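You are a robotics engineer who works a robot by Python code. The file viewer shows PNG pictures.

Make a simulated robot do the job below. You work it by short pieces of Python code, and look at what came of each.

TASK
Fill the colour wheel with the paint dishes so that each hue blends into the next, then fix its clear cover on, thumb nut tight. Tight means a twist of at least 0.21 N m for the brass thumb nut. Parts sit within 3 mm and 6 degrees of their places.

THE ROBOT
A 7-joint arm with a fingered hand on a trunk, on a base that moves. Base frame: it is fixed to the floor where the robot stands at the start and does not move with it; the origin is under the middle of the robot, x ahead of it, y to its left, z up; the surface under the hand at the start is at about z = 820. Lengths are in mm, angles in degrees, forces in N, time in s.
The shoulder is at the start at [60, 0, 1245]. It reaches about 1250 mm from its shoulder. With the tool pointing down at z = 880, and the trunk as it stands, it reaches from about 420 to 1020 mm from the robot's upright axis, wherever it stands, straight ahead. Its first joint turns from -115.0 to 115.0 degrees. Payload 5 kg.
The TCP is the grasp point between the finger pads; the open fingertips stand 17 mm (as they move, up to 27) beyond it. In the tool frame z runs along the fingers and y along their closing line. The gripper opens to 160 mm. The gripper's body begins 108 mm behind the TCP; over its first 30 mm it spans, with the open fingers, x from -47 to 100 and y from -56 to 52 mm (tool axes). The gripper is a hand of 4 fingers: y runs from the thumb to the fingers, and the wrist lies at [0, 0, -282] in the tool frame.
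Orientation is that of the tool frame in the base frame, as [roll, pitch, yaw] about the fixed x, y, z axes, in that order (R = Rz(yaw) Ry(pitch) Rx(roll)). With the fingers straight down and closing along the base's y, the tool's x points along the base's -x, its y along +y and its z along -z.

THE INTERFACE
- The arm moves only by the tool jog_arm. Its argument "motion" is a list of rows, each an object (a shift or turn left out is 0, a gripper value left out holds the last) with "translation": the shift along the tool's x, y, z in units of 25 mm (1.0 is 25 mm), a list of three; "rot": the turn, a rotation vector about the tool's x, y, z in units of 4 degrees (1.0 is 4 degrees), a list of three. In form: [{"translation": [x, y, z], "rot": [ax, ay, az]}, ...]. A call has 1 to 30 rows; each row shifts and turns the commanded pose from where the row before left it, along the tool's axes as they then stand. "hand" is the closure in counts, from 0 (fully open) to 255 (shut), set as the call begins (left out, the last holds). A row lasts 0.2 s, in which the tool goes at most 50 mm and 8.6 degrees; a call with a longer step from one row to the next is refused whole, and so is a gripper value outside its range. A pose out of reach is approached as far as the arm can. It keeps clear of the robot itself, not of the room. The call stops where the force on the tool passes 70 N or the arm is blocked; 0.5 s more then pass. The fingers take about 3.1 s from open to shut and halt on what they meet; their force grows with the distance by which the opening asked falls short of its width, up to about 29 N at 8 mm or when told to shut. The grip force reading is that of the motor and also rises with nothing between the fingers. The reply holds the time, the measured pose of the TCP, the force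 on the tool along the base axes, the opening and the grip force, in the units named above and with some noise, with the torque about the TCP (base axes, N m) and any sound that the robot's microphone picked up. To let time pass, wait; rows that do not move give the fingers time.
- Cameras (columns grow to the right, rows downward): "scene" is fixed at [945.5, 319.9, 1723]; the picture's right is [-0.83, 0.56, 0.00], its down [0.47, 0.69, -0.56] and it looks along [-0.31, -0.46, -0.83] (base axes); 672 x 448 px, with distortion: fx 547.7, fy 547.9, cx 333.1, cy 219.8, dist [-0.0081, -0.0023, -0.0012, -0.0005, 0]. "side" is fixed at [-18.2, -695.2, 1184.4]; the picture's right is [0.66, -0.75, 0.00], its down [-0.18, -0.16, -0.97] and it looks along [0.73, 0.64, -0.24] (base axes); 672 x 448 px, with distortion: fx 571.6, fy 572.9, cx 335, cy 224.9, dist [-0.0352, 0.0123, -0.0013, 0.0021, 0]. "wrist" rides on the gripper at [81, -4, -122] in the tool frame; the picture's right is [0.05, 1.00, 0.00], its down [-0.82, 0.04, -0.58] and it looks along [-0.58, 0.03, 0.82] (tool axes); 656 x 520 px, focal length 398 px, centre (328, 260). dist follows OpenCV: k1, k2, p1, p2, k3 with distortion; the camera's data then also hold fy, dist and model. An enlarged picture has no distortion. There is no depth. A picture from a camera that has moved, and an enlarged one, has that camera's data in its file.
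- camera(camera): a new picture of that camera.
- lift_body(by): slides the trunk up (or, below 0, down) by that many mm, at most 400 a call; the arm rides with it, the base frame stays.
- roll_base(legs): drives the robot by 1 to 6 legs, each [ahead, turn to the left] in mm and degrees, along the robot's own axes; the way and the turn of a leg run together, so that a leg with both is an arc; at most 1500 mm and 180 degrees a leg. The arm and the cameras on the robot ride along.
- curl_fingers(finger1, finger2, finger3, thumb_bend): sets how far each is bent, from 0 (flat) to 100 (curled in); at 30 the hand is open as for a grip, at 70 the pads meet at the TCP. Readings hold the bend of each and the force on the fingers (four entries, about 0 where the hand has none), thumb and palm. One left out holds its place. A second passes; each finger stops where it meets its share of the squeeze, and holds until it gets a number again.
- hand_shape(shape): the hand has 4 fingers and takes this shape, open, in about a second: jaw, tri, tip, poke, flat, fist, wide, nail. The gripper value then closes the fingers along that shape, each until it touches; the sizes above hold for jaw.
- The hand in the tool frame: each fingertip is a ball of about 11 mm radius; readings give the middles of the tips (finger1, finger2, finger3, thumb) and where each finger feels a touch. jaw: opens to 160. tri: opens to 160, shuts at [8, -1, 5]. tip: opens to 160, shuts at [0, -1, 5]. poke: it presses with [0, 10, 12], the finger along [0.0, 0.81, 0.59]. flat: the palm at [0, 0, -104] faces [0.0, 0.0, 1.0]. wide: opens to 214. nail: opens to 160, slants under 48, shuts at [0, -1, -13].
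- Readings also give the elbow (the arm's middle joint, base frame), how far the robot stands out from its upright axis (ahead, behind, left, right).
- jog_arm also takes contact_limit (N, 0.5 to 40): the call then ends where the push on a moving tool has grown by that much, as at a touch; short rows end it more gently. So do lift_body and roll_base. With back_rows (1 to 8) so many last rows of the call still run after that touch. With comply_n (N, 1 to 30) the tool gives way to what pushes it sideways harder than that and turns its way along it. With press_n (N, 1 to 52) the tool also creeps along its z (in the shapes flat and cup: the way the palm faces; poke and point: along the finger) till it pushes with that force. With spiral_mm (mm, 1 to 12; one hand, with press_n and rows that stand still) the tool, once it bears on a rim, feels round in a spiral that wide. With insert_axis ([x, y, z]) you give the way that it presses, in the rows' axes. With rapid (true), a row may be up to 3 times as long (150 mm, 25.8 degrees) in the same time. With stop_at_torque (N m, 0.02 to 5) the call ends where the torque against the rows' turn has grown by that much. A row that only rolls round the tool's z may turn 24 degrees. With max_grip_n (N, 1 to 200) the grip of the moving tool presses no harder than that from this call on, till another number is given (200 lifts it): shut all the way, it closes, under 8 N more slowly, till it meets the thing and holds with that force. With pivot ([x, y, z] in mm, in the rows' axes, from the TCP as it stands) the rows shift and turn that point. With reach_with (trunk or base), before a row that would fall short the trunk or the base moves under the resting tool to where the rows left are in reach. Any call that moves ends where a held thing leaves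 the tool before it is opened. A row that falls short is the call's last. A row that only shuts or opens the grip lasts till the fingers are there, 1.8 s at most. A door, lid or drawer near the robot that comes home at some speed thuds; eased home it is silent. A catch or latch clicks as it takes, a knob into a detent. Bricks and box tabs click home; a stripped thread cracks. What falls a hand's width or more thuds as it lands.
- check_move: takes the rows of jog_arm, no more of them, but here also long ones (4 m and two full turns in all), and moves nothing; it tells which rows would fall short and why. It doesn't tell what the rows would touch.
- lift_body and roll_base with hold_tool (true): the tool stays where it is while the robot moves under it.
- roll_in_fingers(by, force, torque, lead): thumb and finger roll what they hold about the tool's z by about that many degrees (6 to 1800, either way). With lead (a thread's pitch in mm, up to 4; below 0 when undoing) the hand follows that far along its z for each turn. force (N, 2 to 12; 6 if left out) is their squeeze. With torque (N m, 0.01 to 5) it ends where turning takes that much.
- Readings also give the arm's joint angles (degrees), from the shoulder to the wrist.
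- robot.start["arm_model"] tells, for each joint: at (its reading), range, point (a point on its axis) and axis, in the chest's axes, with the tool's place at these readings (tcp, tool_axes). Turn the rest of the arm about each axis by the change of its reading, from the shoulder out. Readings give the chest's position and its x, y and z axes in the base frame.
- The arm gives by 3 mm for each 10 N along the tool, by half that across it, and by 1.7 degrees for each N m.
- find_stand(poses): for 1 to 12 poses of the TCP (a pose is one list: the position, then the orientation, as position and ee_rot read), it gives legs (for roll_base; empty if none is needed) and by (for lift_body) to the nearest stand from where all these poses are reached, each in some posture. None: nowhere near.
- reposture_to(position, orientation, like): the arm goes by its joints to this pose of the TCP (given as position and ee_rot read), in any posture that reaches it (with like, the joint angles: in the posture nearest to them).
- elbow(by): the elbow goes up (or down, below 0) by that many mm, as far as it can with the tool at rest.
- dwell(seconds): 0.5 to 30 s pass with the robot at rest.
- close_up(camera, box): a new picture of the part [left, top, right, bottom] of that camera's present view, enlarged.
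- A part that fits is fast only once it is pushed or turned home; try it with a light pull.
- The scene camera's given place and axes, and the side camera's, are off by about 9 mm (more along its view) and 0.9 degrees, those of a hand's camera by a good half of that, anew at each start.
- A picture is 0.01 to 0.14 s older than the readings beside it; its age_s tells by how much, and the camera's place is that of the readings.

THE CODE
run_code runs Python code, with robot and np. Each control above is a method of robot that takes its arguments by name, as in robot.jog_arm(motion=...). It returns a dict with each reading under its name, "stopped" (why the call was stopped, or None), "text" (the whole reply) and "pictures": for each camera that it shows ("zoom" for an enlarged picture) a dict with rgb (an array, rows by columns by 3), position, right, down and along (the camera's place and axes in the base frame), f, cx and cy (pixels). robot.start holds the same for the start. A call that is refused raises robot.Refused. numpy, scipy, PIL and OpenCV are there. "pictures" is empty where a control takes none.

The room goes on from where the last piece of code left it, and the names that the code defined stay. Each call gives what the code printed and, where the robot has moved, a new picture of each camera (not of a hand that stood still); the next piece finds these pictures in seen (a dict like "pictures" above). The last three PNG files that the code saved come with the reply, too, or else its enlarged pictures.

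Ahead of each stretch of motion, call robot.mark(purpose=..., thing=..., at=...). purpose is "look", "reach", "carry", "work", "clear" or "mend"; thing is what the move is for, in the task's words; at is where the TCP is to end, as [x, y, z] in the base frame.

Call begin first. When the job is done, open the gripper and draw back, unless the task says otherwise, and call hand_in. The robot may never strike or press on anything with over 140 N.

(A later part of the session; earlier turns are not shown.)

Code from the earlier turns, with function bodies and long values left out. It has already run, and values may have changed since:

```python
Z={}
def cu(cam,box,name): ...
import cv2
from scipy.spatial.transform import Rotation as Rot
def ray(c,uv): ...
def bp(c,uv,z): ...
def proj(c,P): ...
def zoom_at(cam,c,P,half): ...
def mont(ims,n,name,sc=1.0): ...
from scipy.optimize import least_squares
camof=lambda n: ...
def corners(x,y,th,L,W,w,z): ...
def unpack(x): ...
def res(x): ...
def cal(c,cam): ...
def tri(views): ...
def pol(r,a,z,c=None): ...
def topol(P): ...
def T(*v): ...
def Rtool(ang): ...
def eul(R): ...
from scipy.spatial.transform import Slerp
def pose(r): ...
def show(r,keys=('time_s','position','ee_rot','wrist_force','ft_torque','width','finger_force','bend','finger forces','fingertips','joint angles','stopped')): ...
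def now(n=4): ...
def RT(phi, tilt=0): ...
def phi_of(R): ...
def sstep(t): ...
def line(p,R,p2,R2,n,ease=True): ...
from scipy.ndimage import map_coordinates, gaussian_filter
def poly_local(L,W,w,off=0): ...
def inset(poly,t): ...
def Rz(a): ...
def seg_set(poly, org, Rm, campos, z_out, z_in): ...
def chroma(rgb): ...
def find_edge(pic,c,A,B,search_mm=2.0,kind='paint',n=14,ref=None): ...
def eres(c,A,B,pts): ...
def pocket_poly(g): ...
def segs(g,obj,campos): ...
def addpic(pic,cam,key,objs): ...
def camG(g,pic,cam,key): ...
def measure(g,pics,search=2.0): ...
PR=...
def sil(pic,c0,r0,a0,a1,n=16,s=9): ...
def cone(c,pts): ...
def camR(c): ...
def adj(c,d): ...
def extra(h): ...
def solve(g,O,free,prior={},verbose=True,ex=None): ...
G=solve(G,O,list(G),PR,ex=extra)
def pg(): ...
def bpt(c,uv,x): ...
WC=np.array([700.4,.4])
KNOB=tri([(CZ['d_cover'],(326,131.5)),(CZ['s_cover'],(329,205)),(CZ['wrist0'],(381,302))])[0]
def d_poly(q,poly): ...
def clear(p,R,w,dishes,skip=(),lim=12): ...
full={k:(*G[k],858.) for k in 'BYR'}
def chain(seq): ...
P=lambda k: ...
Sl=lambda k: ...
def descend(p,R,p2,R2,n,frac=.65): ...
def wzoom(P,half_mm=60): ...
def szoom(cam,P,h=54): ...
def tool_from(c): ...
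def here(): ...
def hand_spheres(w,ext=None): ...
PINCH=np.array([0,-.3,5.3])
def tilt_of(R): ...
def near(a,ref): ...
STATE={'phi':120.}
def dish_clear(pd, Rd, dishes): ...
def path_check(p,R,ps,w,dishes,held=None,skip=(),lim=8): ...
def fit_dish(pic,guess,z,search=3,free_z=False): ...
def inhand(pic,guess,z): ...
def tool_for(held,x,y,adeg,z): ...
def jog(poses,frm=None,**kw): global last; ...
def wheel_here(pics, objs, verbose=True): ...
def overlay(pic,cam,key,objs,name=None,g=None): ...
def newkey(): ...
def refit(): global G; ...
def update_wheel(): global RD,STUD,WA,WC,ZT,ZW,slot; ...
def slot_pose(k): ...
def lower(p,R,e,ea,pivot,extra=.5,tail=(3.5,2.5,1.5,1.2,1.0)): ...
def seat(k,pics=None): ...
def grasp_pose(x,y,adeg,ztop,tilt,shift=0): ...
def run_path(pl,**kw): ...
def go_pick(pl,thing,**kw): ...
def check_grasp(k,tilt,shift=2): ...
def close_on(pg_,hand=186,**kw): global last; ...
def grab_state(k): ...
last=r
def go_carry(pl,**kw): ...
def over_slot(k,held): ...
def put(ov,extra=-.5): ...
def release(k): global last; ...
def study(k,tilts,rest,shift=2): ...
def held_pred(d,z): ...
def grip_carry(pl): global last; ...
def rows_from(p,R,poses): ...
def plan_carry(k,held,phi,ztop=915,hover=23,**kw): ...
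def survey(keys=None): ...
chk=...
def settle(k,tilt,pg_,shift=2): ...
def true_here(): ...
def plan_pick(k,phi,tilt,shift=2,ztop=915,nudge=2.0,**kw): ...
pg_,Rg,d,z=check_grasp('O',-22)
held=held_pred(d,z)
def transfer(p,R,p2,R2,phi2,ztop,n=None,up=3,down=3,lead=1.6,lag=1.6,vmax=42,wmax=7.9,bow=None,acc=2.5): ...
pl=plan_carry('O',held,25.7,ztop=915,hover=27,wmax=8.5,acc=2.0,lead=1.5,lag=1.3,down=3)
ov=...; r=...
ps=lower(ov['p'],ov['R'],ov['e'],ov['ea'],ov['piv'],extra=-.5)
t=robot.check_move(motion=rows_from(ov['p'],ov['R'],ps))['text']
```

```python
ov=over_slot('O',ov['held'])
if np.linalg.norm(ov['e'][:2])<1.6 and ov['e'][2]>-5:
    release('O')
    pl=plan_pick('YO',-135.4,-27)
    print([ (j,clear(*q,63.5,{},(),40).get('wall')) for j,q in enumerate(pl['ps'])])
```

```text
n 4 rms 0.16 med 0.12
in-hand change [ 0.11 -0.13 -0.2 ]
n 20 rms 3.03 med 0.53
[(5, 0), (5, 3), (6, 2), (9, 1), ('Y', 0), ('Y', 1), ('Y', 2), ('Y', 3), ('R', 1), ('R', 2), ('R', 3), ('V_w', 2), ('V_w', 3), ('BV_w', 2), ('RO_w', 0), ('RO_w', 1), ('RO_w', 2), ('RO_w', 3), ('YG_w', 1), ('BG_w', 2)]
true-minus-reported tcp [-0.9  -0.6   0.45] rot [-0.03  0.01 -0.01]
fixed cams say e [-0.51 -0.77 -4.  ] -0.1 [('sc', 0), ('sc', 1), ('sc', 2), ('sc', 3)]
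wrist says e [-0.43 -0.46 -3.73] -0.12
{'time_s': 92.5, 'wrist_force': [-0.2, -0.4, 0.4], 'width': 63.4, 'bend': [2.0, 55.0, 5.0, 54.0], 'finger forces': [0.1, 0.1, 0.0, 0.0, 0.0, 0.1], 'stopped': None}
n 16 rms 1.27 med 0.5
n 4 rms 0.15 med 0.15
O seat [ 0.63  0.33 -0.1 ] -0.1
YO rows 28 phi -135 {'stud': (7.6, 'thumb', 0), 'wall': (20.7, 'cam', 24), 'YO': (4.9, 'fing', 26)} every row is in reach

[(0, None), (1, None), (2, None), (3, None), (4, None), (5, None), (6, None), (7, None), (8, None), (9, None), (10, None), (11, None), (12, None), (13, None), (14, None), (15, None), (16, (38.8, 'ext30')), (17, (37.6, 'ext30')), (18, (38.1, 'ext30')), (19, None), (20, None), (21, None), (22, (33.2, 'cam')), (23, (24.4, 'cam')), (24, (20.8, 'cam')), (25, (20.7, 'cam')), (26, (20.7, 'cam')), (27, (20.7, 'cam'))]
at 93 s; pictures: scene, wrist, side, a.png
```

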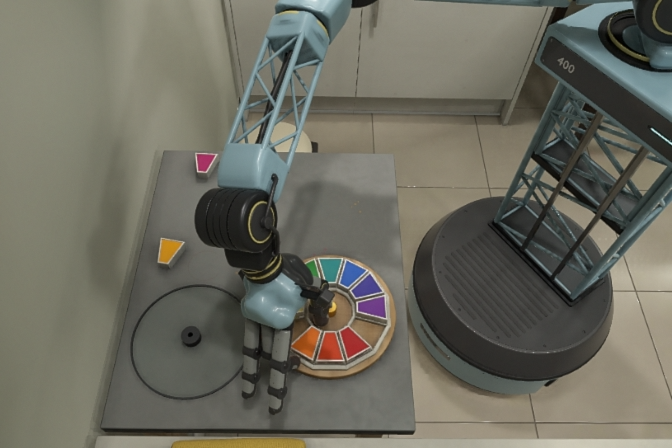

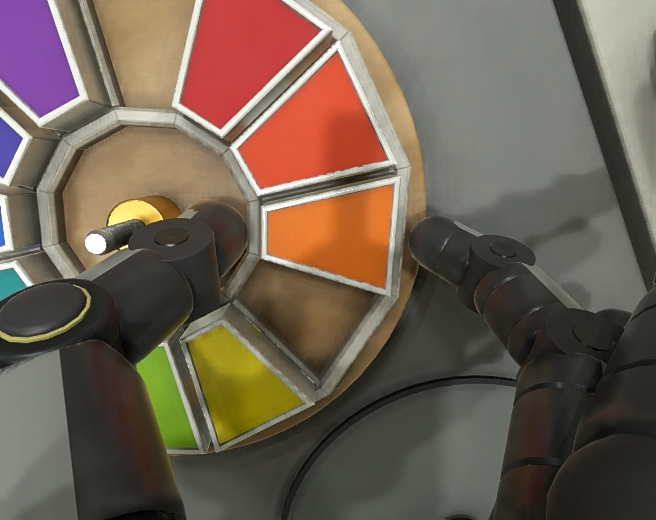

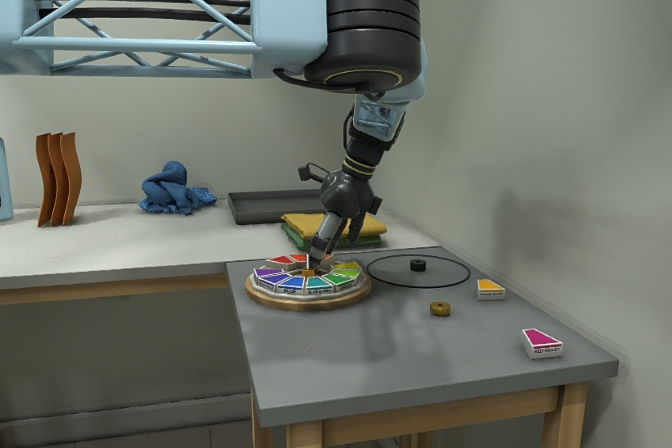

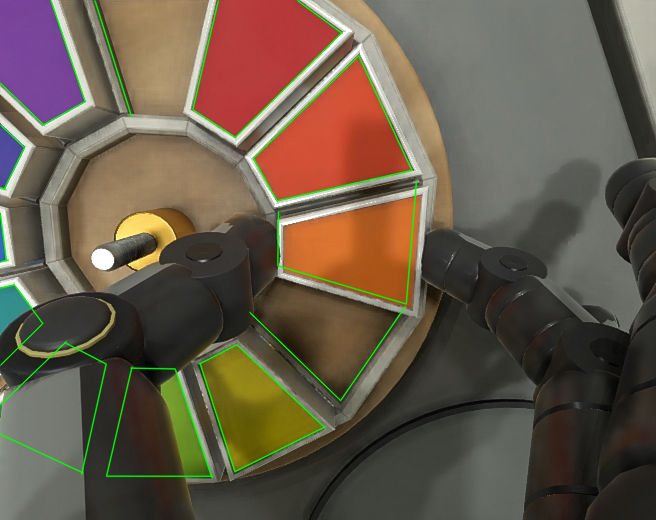

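```python
pl=plan_pick('YO',-135.4,-26)
if pl['ok']:
    r=go_pick(pl,'yellow-orange paint dish'); pg_,Rg,d,z=check_grasp('YO',-26); print(r.get('touch'))
    held=held_pred(d,z); pl=plan_carry('YO',held,-4.2,ztop=910,hover=25)
    print([ (j,clear(*q,48,{},(),40).get('wall')) for j,q in enumerate(pl['ps'])])
```

```text
YO rows 28 phi -135 {'stud': (7.6, 'thumb', 0), 'wall': (18.2, 'cam', 24), 'YO': (4.9, 'fing', 26)} every row is in reach

t 98.5 pos [ 881.87 -262.15  846.07] err [1.21 1.04 2.35] roterr [-0.22 -0.51 -0.13] F [0.0, -0.2, -0.6] w 63.1 gf 0.1 bend [2.0, 55.0, 5.0, 54.0] ff [0.1, 0.1, 0.0, 0.0, 0.1, 0.0] stop None
[39.5, 70.7, 42.8, 84.2, 86.1, -46.5, 3.7] [452.8, -283.4, 1382.7]
n 4 rms 0.23 med 0.16
dish [0.61 0.27] -0.0 0.3 needed shift [-0.6  -0.76 -2.05] rot [0.22 0.51 0.1 ]
None
YO rows 23 phi -4 start {'table': (-1.5, 'ext-30')} path {'d_Y': (5.6, 21), 'd_O_w': (5.8, 21)} seat {'Y': (3.3, 'thumb')} every row is in reach

[(0, (19.1, 'cam')), (1, (19.2, 'cam')), (2, (23.2, 'cam')), (3, (33.1, 'cam')), (4, None), (5, None), (6, None), (7, None), (8, None), (9, None), (10, None), (11, None), (12, None), (13, None), (14, None), (15, None), (16, None), (17, None), (18, None), (19, None), (20, None), (21, None), (22, None)]
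at 99 s; pictures: scene, wrist, side, 376_zoom.png
```

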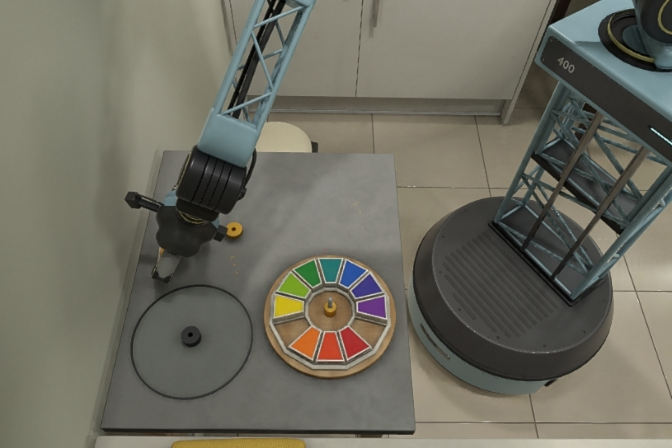

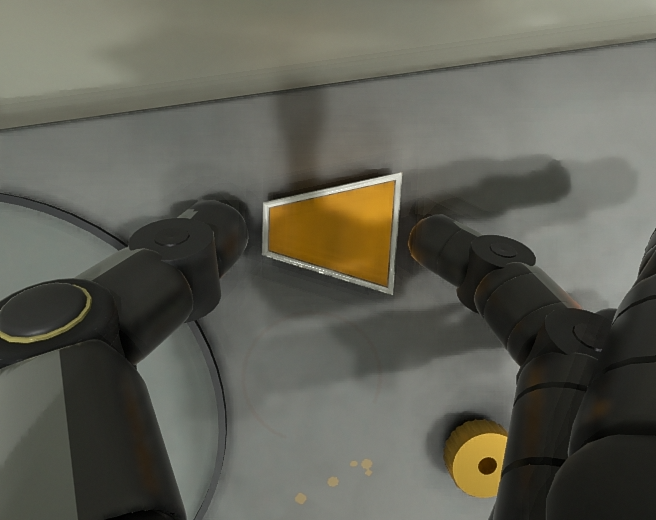

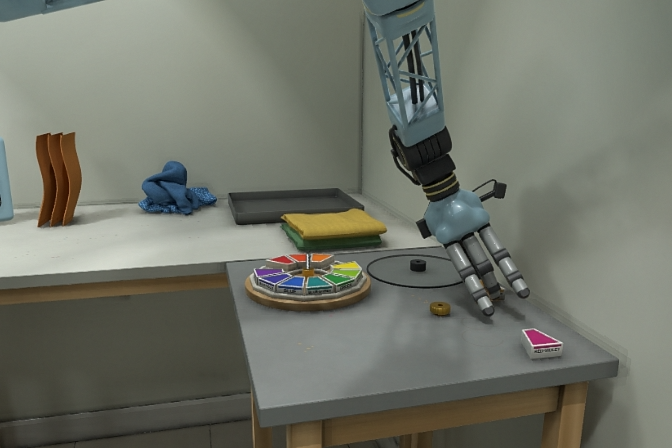

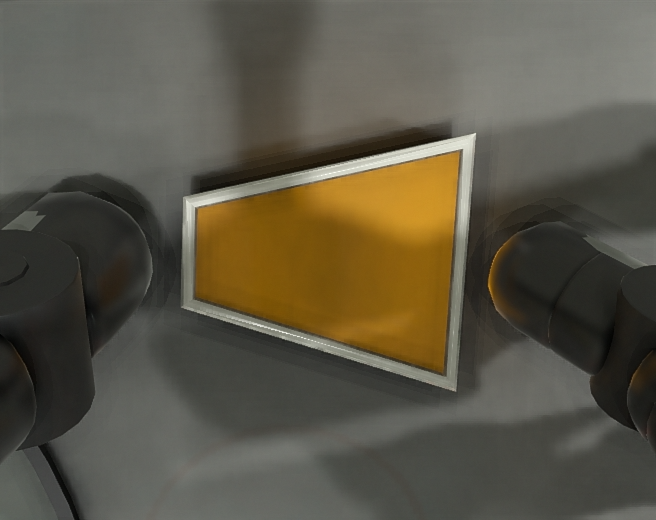

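```python
pg_,Rg,d,z=settle('YO',-26,pg_)
if abs(pg_[2]-here()[0][2])<1.1:
    held=held_pred(d,z); pl=plan_carry('YO',held,-4.2,ztop=910,hover=25)
    if pl['ok']: r=grip_carry(pl); print(r['touch']); ov=over_slot('YO',held)
```

```text
t 99.0 pos [ 880.81 -263.09  843.8 ] err [-0.46 -0.18 -0.22] roterr [ 0.01  0.11 -0.09] F [1.3, -0.2, 0.3] w 63.1 gf 0.1 bend [2.0, 55.0, 5.0, 54.0] ff [0.1, 0.0, 0.1, 0.0, 0.1, 0.0] stop None
n 4 rms 0.25 med 0.16
dish [0.21 0.54] -0.1 0.28 needed shift [0.06 0.45 0.19] rot [0.21 0.4  0.14]
YO rows 23 phi -4 start {'table': (-3.6, 'ext-30')} path {'d_Y': (5.6, 21), 'd_O_w': (5.8, 21)} seat {'Y': (3.5, 'thumb')} every row is in reach

t 105.0 pos [769.1   -8.51 884.85] err [-1.08  1.07  0.16] roterr [ 0.08  0.27 -0.21] F [1.0, -0.1, -0.1] w 47.7 gf 11.7 bend [16.0, 59.0, 15.0, 58.0] ff [0.1, 10.9, 0.0, 0.1, 11.0, 0.0] stop None
[54.1, 85.7, 72.9, 94.6, 115.0, -55.0, -146.3] [383.8, -381.0, 1269.0]
[None, [0.6, 24.9, 6.4], None, [-0.3, -26.9, 3.9]]
n 4 rms 0.17 med 0.15
in-hand change [-0.03  0.4  -0.04]
n 28 rms 1.77 med 0.57
[(9, 0), (9, 1), ('B', 2), ('B', 3), ('Y', 0), ('Y', 2), ('Y', 3), ('R', 1), ('R', 2), ('R', 3), ('V_w', 1), ('V_w', 2), ('V_w', 3), ('BV_w', 1), ('BV_w', 2), ('RO_w', 0), ('RO_w', 1), ('RO_w', 2), ('RO_w', 3), ('YG_w', 0), ('YG_w', 1), ('YG_w', 3), ('G_w', 0), ('G_w', 1), ('O_w', 0), ('O_w', 1), ('O_w', 2), ('O_w', 3)]
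true-minus-reported tcp [-0.64 -1.04 -0.31] rot [-0.19 -0.1   0.09]
fixed cams say e [  1.32  -0.09 -25.31] -0.2 [('si', 0), ('si', 3), ('sc', 0), ('sc', 1), ('sc', 2), ('sc', 3)]
wrist says e [  1.31   0.04 -24.88] -0.16
at 105 s; pictures: scene, wrist, side, a.png
```

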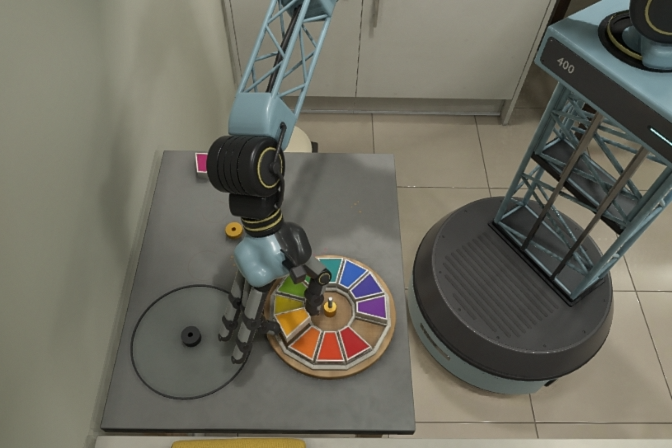

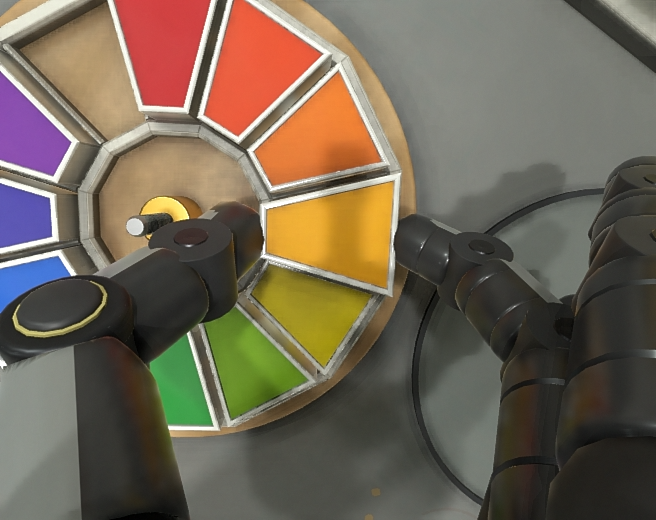

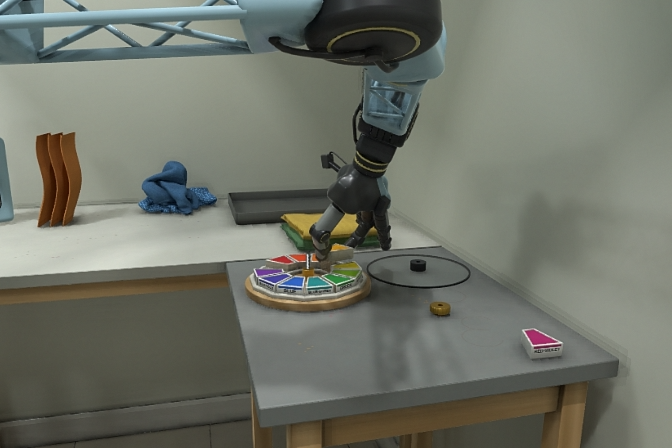

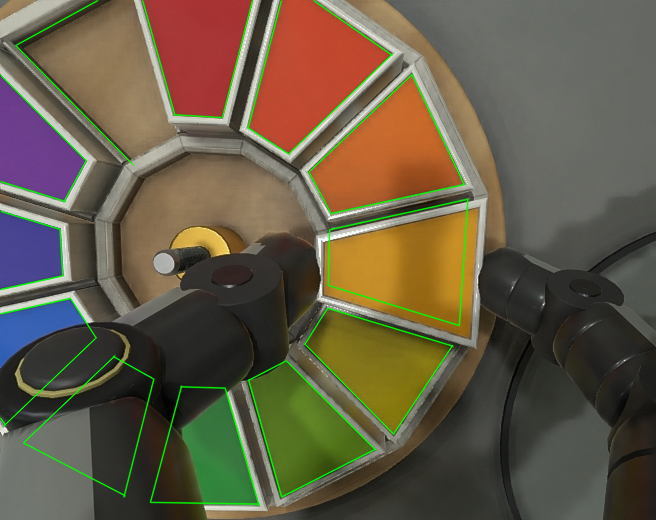

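```python
left=put(ov)
if left<4.5:
    release('YO')
    pl=plan_pick('RV',-127.3,-20)
    print([ (j,clear(*q,63.5,{},(),40).get('wall')) for j,q in enumerate(pl['ps'])])
    print('-244',chk([(P('RV'),-127.3,-20),(Sl('RV'),-244.2,-20)]))
    print('+116',chk([(P('RV'),-127.3,-20),(Sl('RV'),115.8,-20)]))
```

```text
t 107.4 pos [772.37  -8.96 862.97] err [ 1.97 -0.49  2.5 ] roterr [-0.02 -0.16  0.09] F [0.1, 0.7, 0.4] w 47.4 gf 11.2 bend [16.0, 59.0, 15.0, 58.0] ff [0.0, 12.1, 0.0, 0.1, 11.5, 0.0] stop stopped in row 8: the force on the tool changed by as much as was asked; the commanded pose now lies on the row's line, as far along as the tool got
[None, [-0.8, 26.4, 8.0], None, [0.0, -27.5, 3.8]]
above floor by 3.0
{'time_s': 109.2, 'wrist_force': [0.8, -0.4, 0.5], 'width': 63.5, 'bend': [2.0, 54.0, 2.0, 54.0], 'finger forces': [0.0, 0.0, 0.1, 0.1, 0.0, 0.0], 'stopped': None}
n 19 rms 0.76 med 0.42
n 4 rms 0.19 med 0.18
YO seat [ 0.89  0.27 -0.28] -0.1
RV rows 24 phi -127 {'RV': (3.6, 'fing', 22)} every row is in reach

[(0, None), (1, None), (2, None), (3, None), (4, None), (5, None), (6, None), (7, None), (8, None), (9, None), (10, None), (11, None), (12, None), (13, None), (14, None), (15, None), (16, None), (17, None), (18, None), (19, None), (20, None), (21, None), (22, None), (23, None)]
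-244 every row is in reach

+116 would fall short: row 7, 8, 9 (row 7: the arm would meet the robot's body; short by 22.0 mm and 11.0 degrees; another posture of the arm reaches the last pose; with reach_with the robot looks for a place from which the rows are in reach)
at 109 s; pictures: scene, wrist, side, 404_zoom.png, 405_zoom.png, 409_zoom.png
```

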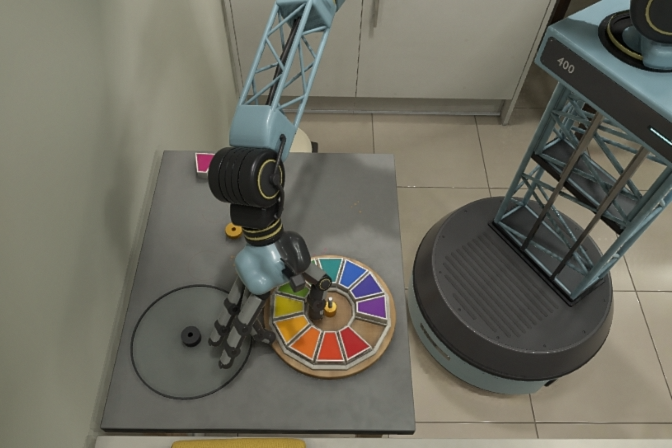

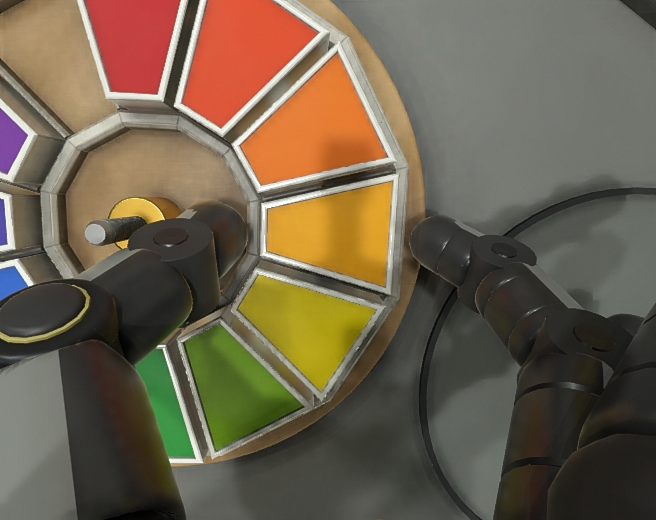

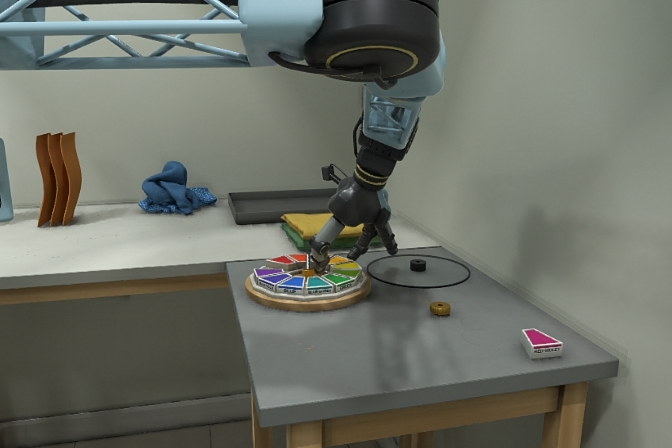

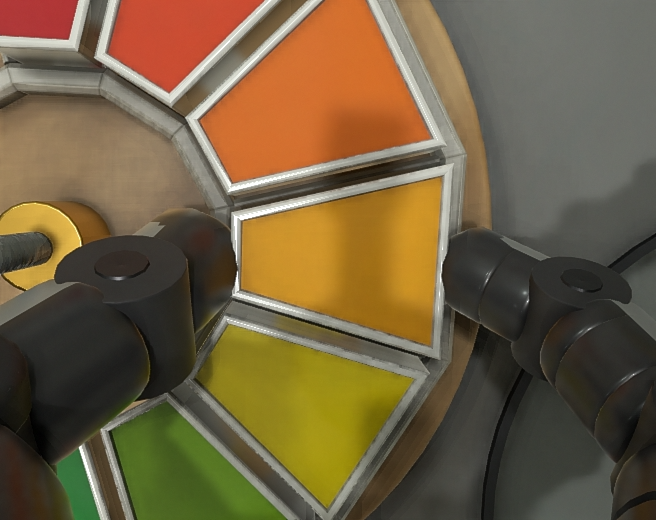

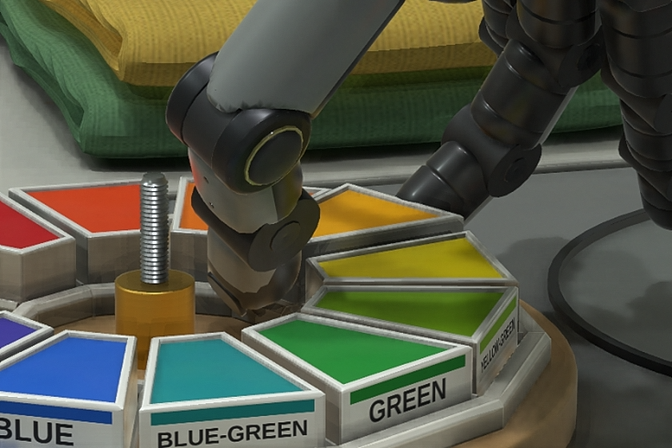

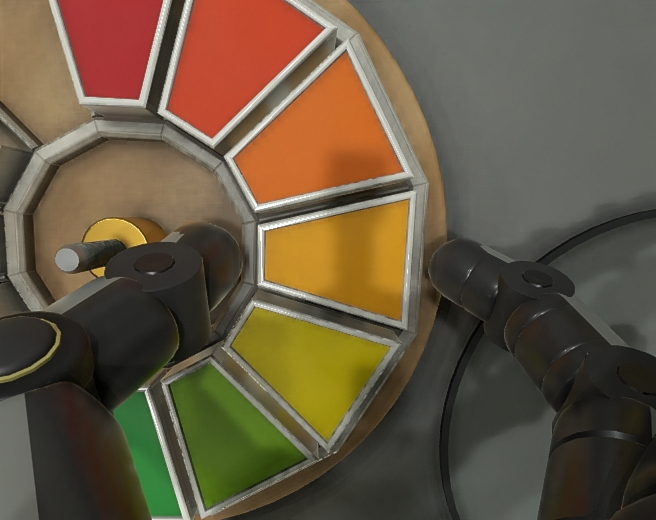

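```python
r=go_pick(pl,'red-violet paint dish'); pg_,Rg,d,z=check_grasp('RV',-20); print(r.get('touch'))
held=held_pred(d,z); pl=plan_carry('RV',held,-244.2,ztop=925,hover=26)
```

```text
t 114.5 pos [ 729.77 -419.35  843.71] err [ 1.94  0.28 -0.22] roterr [-0.2  -0.3   0.18] F [-1.0, 0.5, 0.1] w 63.5 gf 0.1 bend [1.0, 54.0, 1.0, 54.0] ff [0.1, 0.0, 0.1, 0.0, 0.0, 0.0] stop None
[59.8, 65.2, 41.5, 96.2, 90.8, -34.9, -18.2] [317.2, -391.0, 1425.7]
n 3 rms 0.04 med 0.05
dish [ 0.55 -0.33] -0.0 -0.16 needed shift [-1.4  -0.61  0.06] rot [ 0.2   0.3  -0.19]
None
RV rows 21 phi -244 start {'table': (-0.8, 'ext-30')} path {'d_R': (6.4, 19), 'd_V_w': (6.2, 19)} seat {'R': (3.6, 'thumb'), 'V_w': (5.6, 'thumb')} every row is in reach
at 114 s; pictures: scene, wrist, side, 420_zoom.png
```

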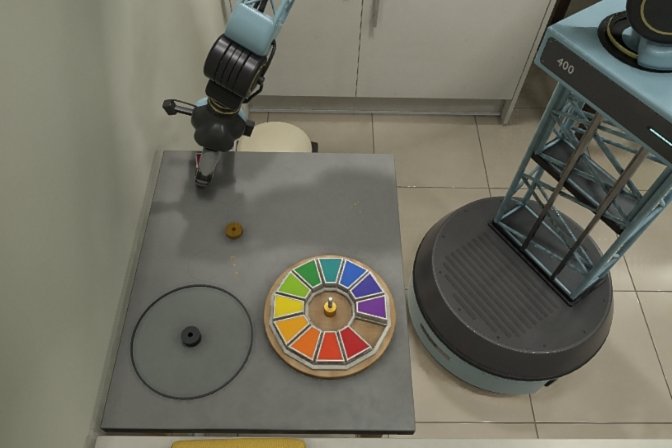

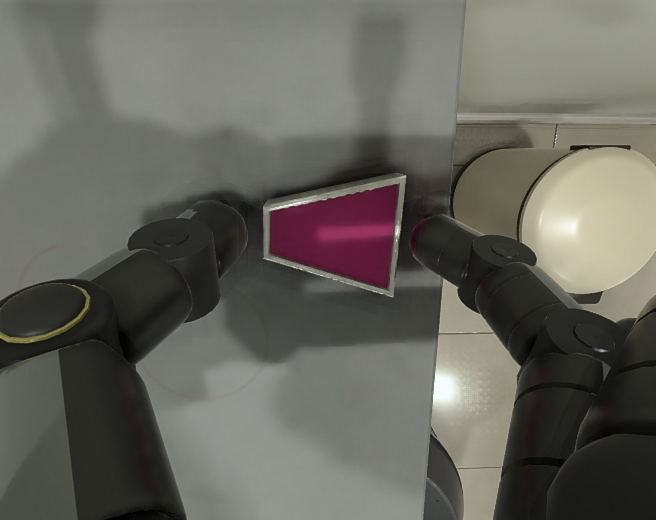

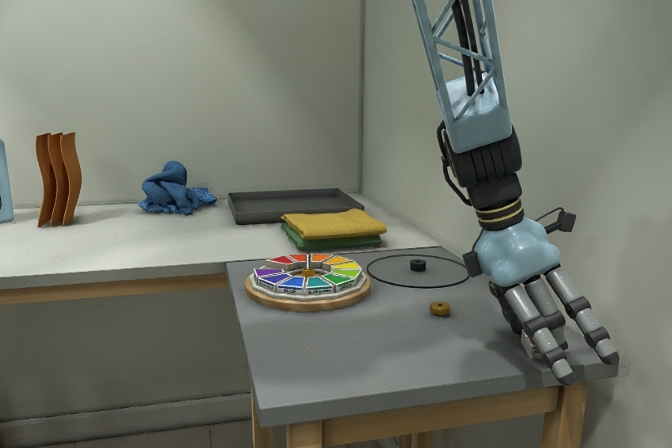

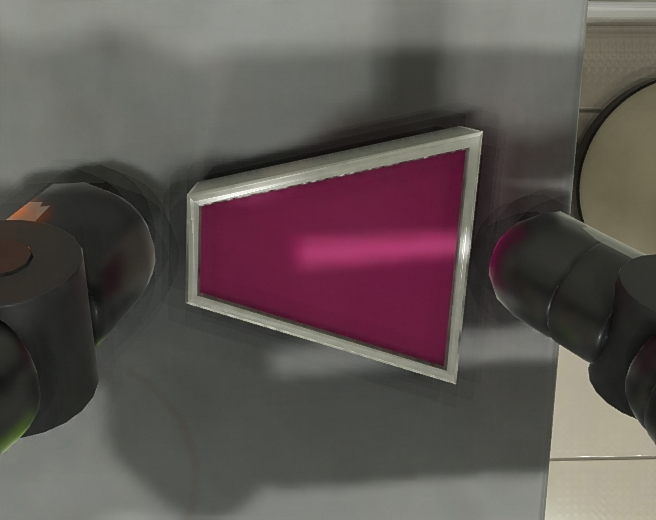

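```python
r=grip_carry(pl); print(r['touch']); ov=over_slot('RV',held)
```

```text
t 120.2 pos [671.31  64.41 888.47] err [ 0.18 -0.85  2.43] roterr [-0.16  0.64 -0.23] F [0.9, 0.3, -0.3] w 47.1 gf 12.3 bend [26.0, 59.0, 26.0, 58.0] ff [0.0, 10.6, 0.1, 0.0, 10.8, 0.1] stop None
[19.5, 61.8, 40.8, 94.1, 135.9, -65.0, 104.8] [499.8, -127.5, 1452.5]
[None, [-0.1, 26.5, 6.2], None, [-1.0, -25.6, 4.0]]
n 3 rms 0.13 med 0.08
in-hand change [-0.25  1.04 -0.12]
n 29 rms 1.24 med 0.79
[(9, 2), ('B', 1), ('B', 2), ('B', 3), ('Y', 2), ('Y', 3), ('R', 0), ('R', 1), ('R', 3), ('V_w', 0), ('V_w', 1), ('V_w', 2), ('V_w', 3), ('BV_w', 0), ('BV_w', 1), ('BV_w', 2), ('BV_w', 3), ('RO_w', 0), ('RO_w', 1), ('RO_w', 3), ('YG_w', 1), ('YG_w', 2), ('G_w', 2), ('G_w', 3), ('BG_w', 1), ('BG_w', 2), ('BG_w', 3), ('O_w', 0), ('O_w', 1)]
true-minus-reported tcp [-0.7  -0.51 -0.14] rot [ 0.01 -0.01 -0.08]
fixed cams say e [  0.54   0.32 -28.8 ] 0.6 [('si', 0), ('si', 1), ('si', 2)]
wrist says e [  0.75   0.3  -28.38] 0.2
at 120 s; pictures: scene, wrist, side, a.png
```

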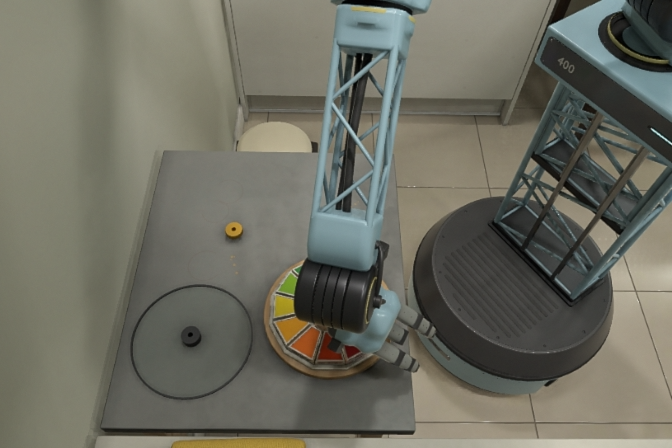

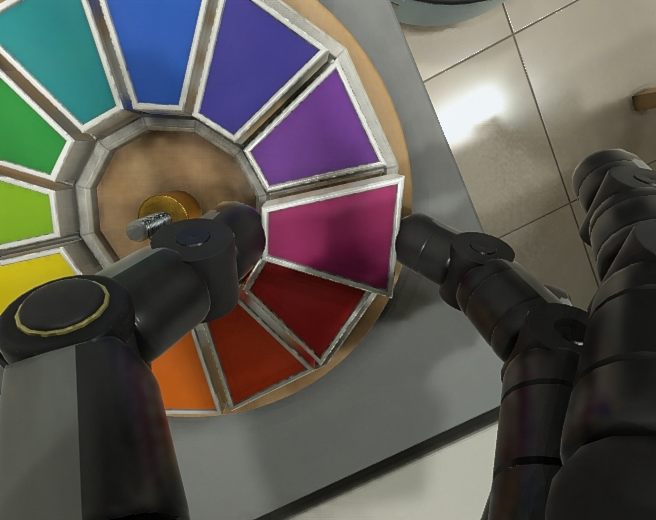

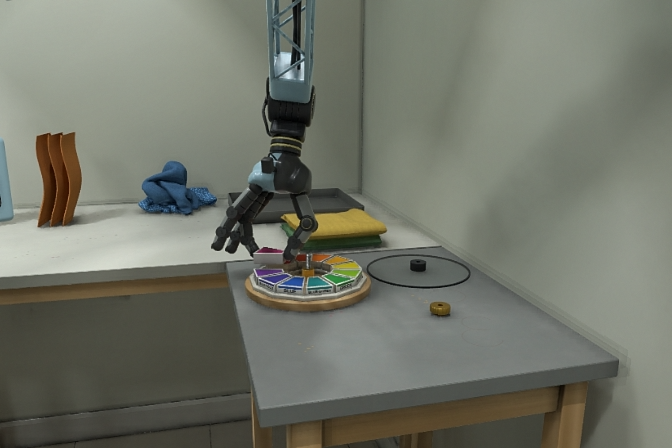

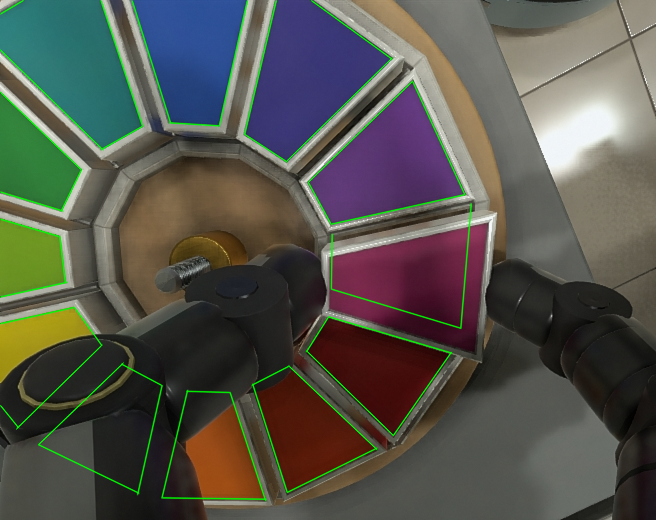

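```python
left=put(ov)
if left<4.5: release('RV')
print(last['joint angles'])
```

```text
t 122.4 pos [673.72  63.09 864.1 ] err [ 1.66 -1.63  3.5 ] roterr [ 0.16 -0.16 -0.24] F [-0.6, 0.9, 0.8] w 47.2 gf 12.4 bend [26.0, 59.0, 26.0, 58.0] ff [0.1, 12.9, 0.1, 0.0, 11.4, 0.1] stop stopped in row 9: the force on the tool changed by as much as was asked; the commanded pose now lies on the row's line, as far along as the tool got
[None, [-0.9, 26.2, 7.4], None, [-0.1, -25.8, 3.5]]
above floor by 4.0
{'time_s': 123.9, 'wrist_force': [0.9, -1.0, -0.4], 'width': 63.2, 'bend': [3.0, 54.0, 3.0, 54.0], 'finger forces': [0.0, 0.0, 0.1, 0.0, 0.1, 0.0], 'stopped': None}
n 21 rms 0.86 med 0.7
n 4 rms 0.15 med 0.07
RV seat [ 0.59 -0.54 -0.48] 0.0
[18.8, 63.8, 39.7, 93.2, 134.9, -63.6, 105.0]
at 124 s; pictures: scene, wrist, side, 439_zoom.png, 440_zoom.png, 444_zoom.png
```

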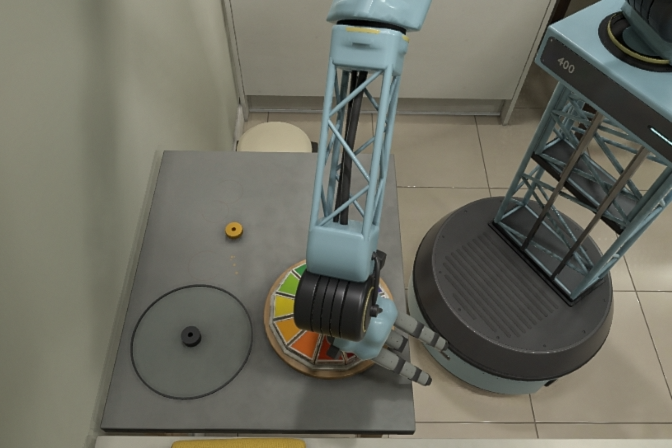

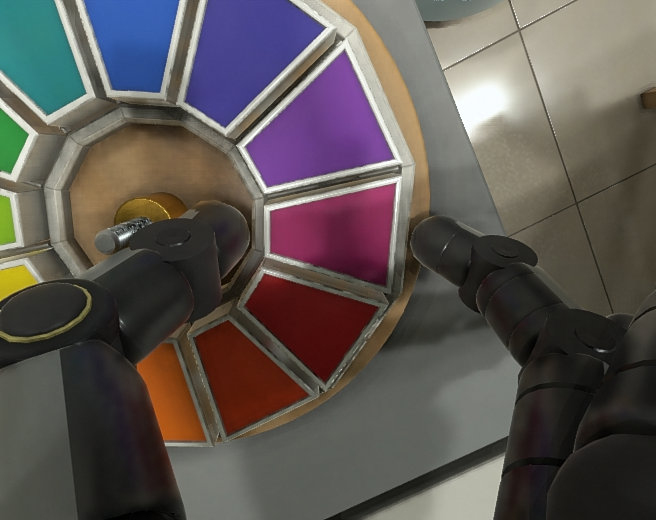

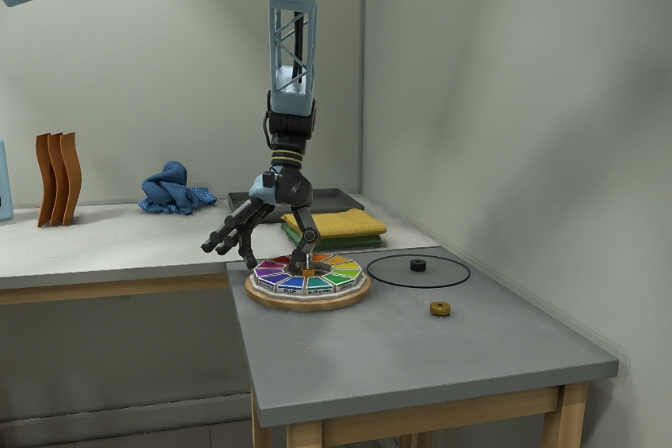

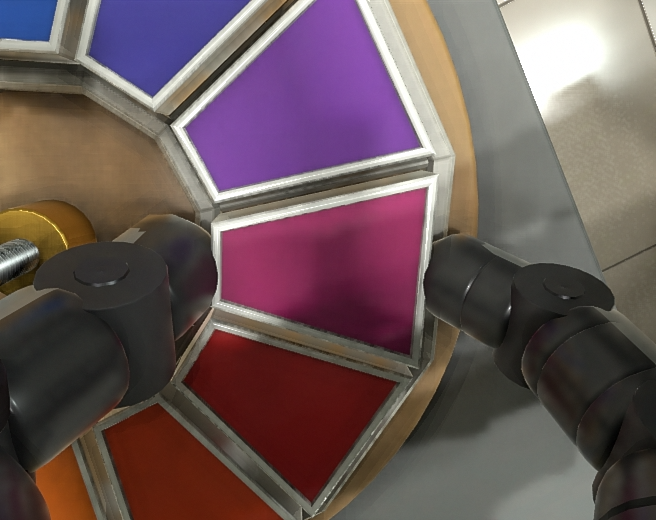

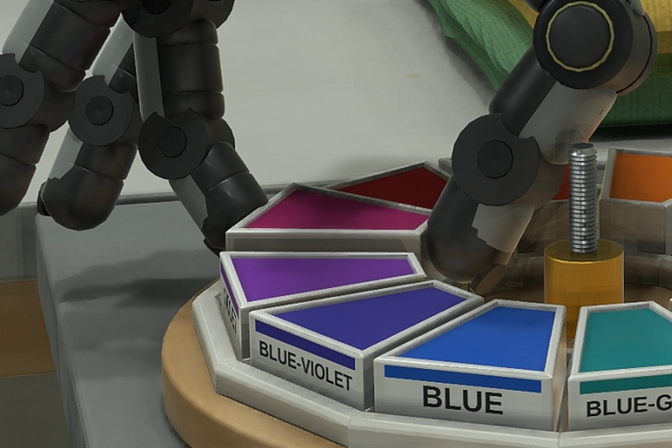

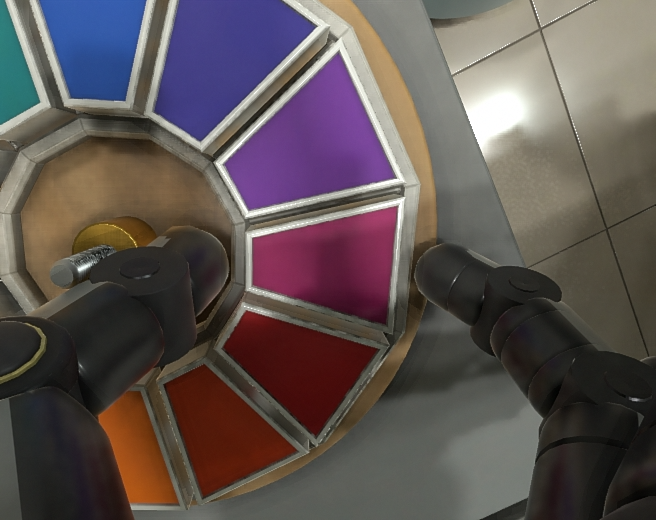

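```python
for q in list(G):
    if isinstance(q,str) and q.endswith('_w'): PR[q]=(G[q].copy(),np.array([1.5,1.5,.02]))
refit(); update_wheel(); print(G['scene'],G['side'],G['wrist'],WC,G['wheel'],ZT,ZW,G['paint'])
def circ_pts(pic,c,C,r,search_mm=1.0,n=40,arc=None,sign=0):
    img=pic['rgb'].astype(float).mean(2); H,W=img.shape; a=np.linspace(0,2*np.pi,n,endpoint=False)
    if arc is not None: a=np.radians(np.linspace(arc[0],arc[1],n))
    cp=lambda a:C+r*np.c_[np.cos(a),np.sin(a),0*a]
    uv=proj(c,cp(a)); t=proj(c,cp(a+.01))-uv; t/=np.linalg.norm(t,axis=1)[:,None]; nn=np.c_[-t[:,1],t[:,0]]
    sc=c['f']/((C-c['position'])@c['along']); s=max(3,search_mm*sc); o=np.arange(-s,s+.01,.25); out=[]; st=[]
    for q,m,tt in zip(uv,nn,t):
        g=q[None,None]+o[:,None,None]*m+np.arange(-1,2)[None,:,None]*tt
        if g[...,0].min()<1 or g[...,0].max()>W-2 or g[...,1].min()<1 or g[...,1].max()>H-2: continue
        pr=np.log(10+map_coordinates(img,[g[...,1]-.5,g[...,0]-.5],order=1).mean(1)); gr=np.gradient(gaussian_filter(pr,3))
        gr=np.abs(gr) if sign==0 else gr*sign; j=np.argmax(gr)
        if 1<j<len(o)-2 and gr[j]>.008: out.append(q+o[j]*m)
    return np.array(out)
def fit_circles(views,C0,radii,fixz=None,fixr=False,iters=(1.5,.8,.5),draw=None,zs=2.):
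    # views: (pic,cam,[(index of radius, arc, sign)])
    x=np.r_[C0,radii]; x0=x.copy()
    for s in iters:
        obs=[(c,i,circ_pts(pic,c,x[:3],x[3+i],s,arc=arc,sign=sg),pic) for pic,c,L in views for i,arc,sg in L]; obs=[o for o in obs if len(o[2])>4]
        def f(x):
            r=[]
            for c,i,pts,_ in obs:
                q=bp(c,pts,x[2])[:,:2]-x[:2]; rr=np.linalg.norm(q,axis=1); on=np.c_[x[:2]+q/rr[:,None]*x[3+i],np.full(len(q),x[2])]
                tg=np.c_[-q[:,1],q[:,0],0*rr]/rr[:,None]; u=proj(c,on); t=proj(c,on+tg*.1)-u; t/=np.linalg.norm(t,axis=1)[:,None]
                sc=c['f']/((x[:3]-c['position'])@c['along']); r+=list(((pts-u)[:,0]*t[:,1]-(pts-u)[:,1]*t[:,0])/max(.6,.1*sc)/2)
            return np.r_[r,(x[2]-x0[2])/(zs if fixz is None else .01),(x[3:]-x0[3:])/(.01 if fixr else 1.)]
        sol=least_squares(f,x,loss='cauchy',f_scale=.5); x=sol.x
    if draw:
        ims=[]
        for pic,c,L in views:
            im=pic['rgb'].copy(); im=np.clip(255*(im/255.)**.7,0,255).astype(np.uint8)
            for i,_,_ in L:
                a=np.linspace(0,6.283,36)
                for u in proj(c,x[:3]+x[3+i]*np.c_[np.cos(a),np.sin(a),0*a]): cv2.circle(im,(int((u[0]-.5)*16),int((u[1]-.5)*16)),12,(255,0,0),-1,cv2.LINE_AA,4)
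            ims.append(im)
        mont(ims,min(3,len(ims)),draw,.7 if len(ims)>2 else 1)
    return x,np.median(np.abs(sol.fun))
def fv(cam,P,h=40): 
    pic=szoom(cam,P,h); return pic,adj(pic,G[cam])
both=[(0,None,0),(1,None,0)]
v=[(*fv('scene',KNOB,30),both),(*fv('side',KNOB,25),both),(Z['w_knob'],camG(G,Z['w_knob'],'wrist',0),both)]
CZ={n:camG(G,Z[n],camof(n),0) for n in ('d_wheel','s_wheel','w_wheel','d_cover','s_cover','s_left','wrist0')}
KNOB=tri([(CZ['d_cover'],(326,131.5)),(CZ['s_cover'],(329,205)),(CZ['wrist0'],(381,302))])[0]
NUT=tri([(CZ['d_cover'],(435.5,348)),(CZ['s_left'],(412,285)),(CZ['wrist0'],(249,167))])[0]
kx,e=fit_circles(v,KNOB,[16,4.5],draw='a.png'); print('knob',KNOB,kx,e)
v=[(*fv('scene',NUT,30),both),(*fv('side',NUT,25),both),(Z['w_nut'],camG(G,Z['w_nut'],'wrist',0),both)]
nx,e=fit_circles(v,NUT,[16.3,4.4],draw='b.png'); print('nut',NUT,nx,e)
print('stud',tri([(CZ['d_wheel'],(327,103)),(CZ['s_wheel'],(337,175)),(CZ['w_wheel'],(407,307))]))
```

```text
n 559 rms 1.3 med 0.36
[11.58  2.83 -1.79  0.14  0.92 -0.64] [ 2.96 -3.82 -3.94  0.17  0.01 -0.11] [-2.5   1.07 -3.72  0.1   0.54 -0.2 ] [699.76  -0.12] [699.44  -0.02  -2.69 836.56] 842.0158184764834 858.1754287004593 [47.   41.3  16.13  1.01]
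knob [921.32 -95.29 839.31] [921.87 -95.4  839.25  15.94   4.48] 0.16519166825018045
nut [ 757.3  -246.87  835.31] [ 757.57 -246.84  835.3    16.02    4.35] 0.1069283374540464
stud (array([699.88,  -0.27, 888.19]), [array([-0.1, -0.2]), array([ 0., -0.]), array([-0.1, -0. ])])
at 124 s; pictures: a.png, b.png
```

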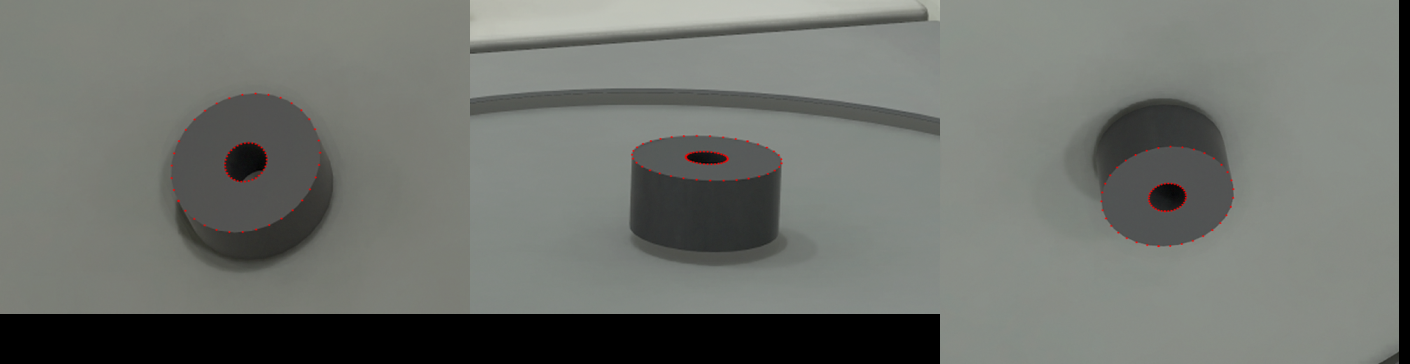

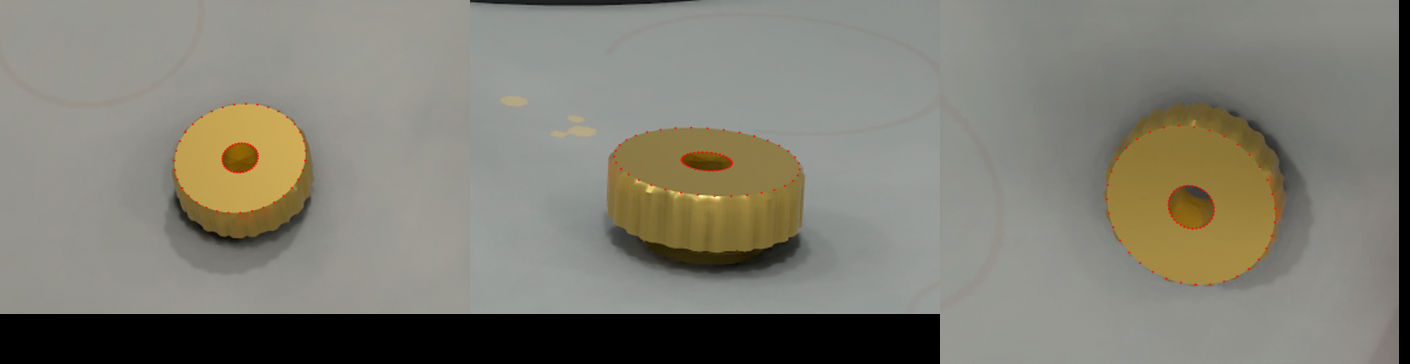

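```python
KNOB=kx[:3].copy(); NUT=nx[:3].copy(); STUD=np.array([699.85,-.2,888.2])
dp,dR=wheel_here([wzoom(np.r_[slot_pose('RV')[:2],858],110)],['B','Y','R']+[q for q in full if q.endswith('_w')],False)
p,R=true_here(); Rc=RT(-226,0); pc=np.r_[KNOB[:2],851.]-np.r_[(Rc@PINCH)[:2],0]
ps,ph=transfer(p+2*np.r_[R[:2,1],0],R,pc,Rc,-226,915,up=4,down=5,lead=2.4,lag=2.2)
w=path_check(*ps[0],ps[1:],63.5,full,lim=30); print(len(ps),w); t=robot.check_move(motion=rows_from(p,R,ps))['text']; print(t)
pl=dict(p=p,R=R,ps=ps,ph=ph)
if t.startswith('every') and all(v[0]>3 for v in w.values()):
    r=go_pick(pl,'clear cover')
    a=wzoom(KNOB,35); ca=adj(a,G['wrist']); kx2,e=fit_circles([(a,ca,both)],KNOB,kx[3:5],fixr=True,iters=(2.5,1,.5),draw='a.png'); p,R=here(); print(kx2,e,R.T@(kx2[:3]-p))
    survey()
```

```text
n 26 rms 0.86 med 0.32
15 {'stud': (6.2, 'thumb', 0), 'hub': (11.6, 'thumb', 0), 'R': (16.3, 'thumb', 0), 'V_w': (17.2, 'thumb', 0), 'BV_w': (27.9, 'thumb', 0), 'RO_w': (25.0, 'thumb', 0), 'RV_w': (13.6, 'thumb', 0), 'knob': (15.6, 'fing', 13), 'Y': (10.8, 'ext30', 13), 'YO_w': (7.1, 'ext30', 13), 'ring': (10.7, 'ext30', 13), 'board': (16.5, 'ext30', 13)}
every row is in reach
fingertips at the last pose, as now bent (base frame): [[815.0, -26.0, 864.0], [893.0, -63.0, 845.0], [858.0, 16.0, 864.0], [953.0, -124.0, 847.0]]
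t 127.4 pos [923.81 -94.88 852.31] err [2.15 0.3  1.31] roterr [0.   0.15 0.13] F [-0.3, 0.7, 0.1] w 63.7 gf 0.1 bend [2.0, 54.0, 1.0, 54.0] ff [0.1, 0.1, 0.0, 0.0, 0.0, 0.1] stop None
[26.2, 76.8, 45.1, 59.7, 128.3, -61.2, 63.6] [517.0, -191.0, 1332.1]
[922.05 -95.15 839.41  15.94   4.53] 0.08065716324917369 [ 1.42  1.01 12.9 ]
B 8 [0.27 0.02] -0.1 [0.]
Y 8 [ 0.24 -0.09] -0.0 [0.03]
R 8 [0.36 0.01] -0.1 [0.06]
V_w 8 [0.02 0.26] 0.2 [-0.05]
BV_w 8 [ 0.46 -0.39] -0.0 [-0.1]
RO_w 6 [-0.02 -0.05] 0.2 [-0.]
YG_w 8 [-0.18  0.16] -0.1 [-0.14]
G_w 8 [ 0.29 -0.53] -0.1 [-0.13]
BG_w 7 [-0.31 -0.34] 0.1 [-0.08]
O_w 8 [0.61 0.5 ] 0.0 [-0.05]
YO_w 8 [0.81 0.48] -0.0 [-0.07]
RV_w 8 [ 0.59 -0.43] 0.0 [-0.1]
at 127 s; pictures: scene, wrist, side, a.png
```

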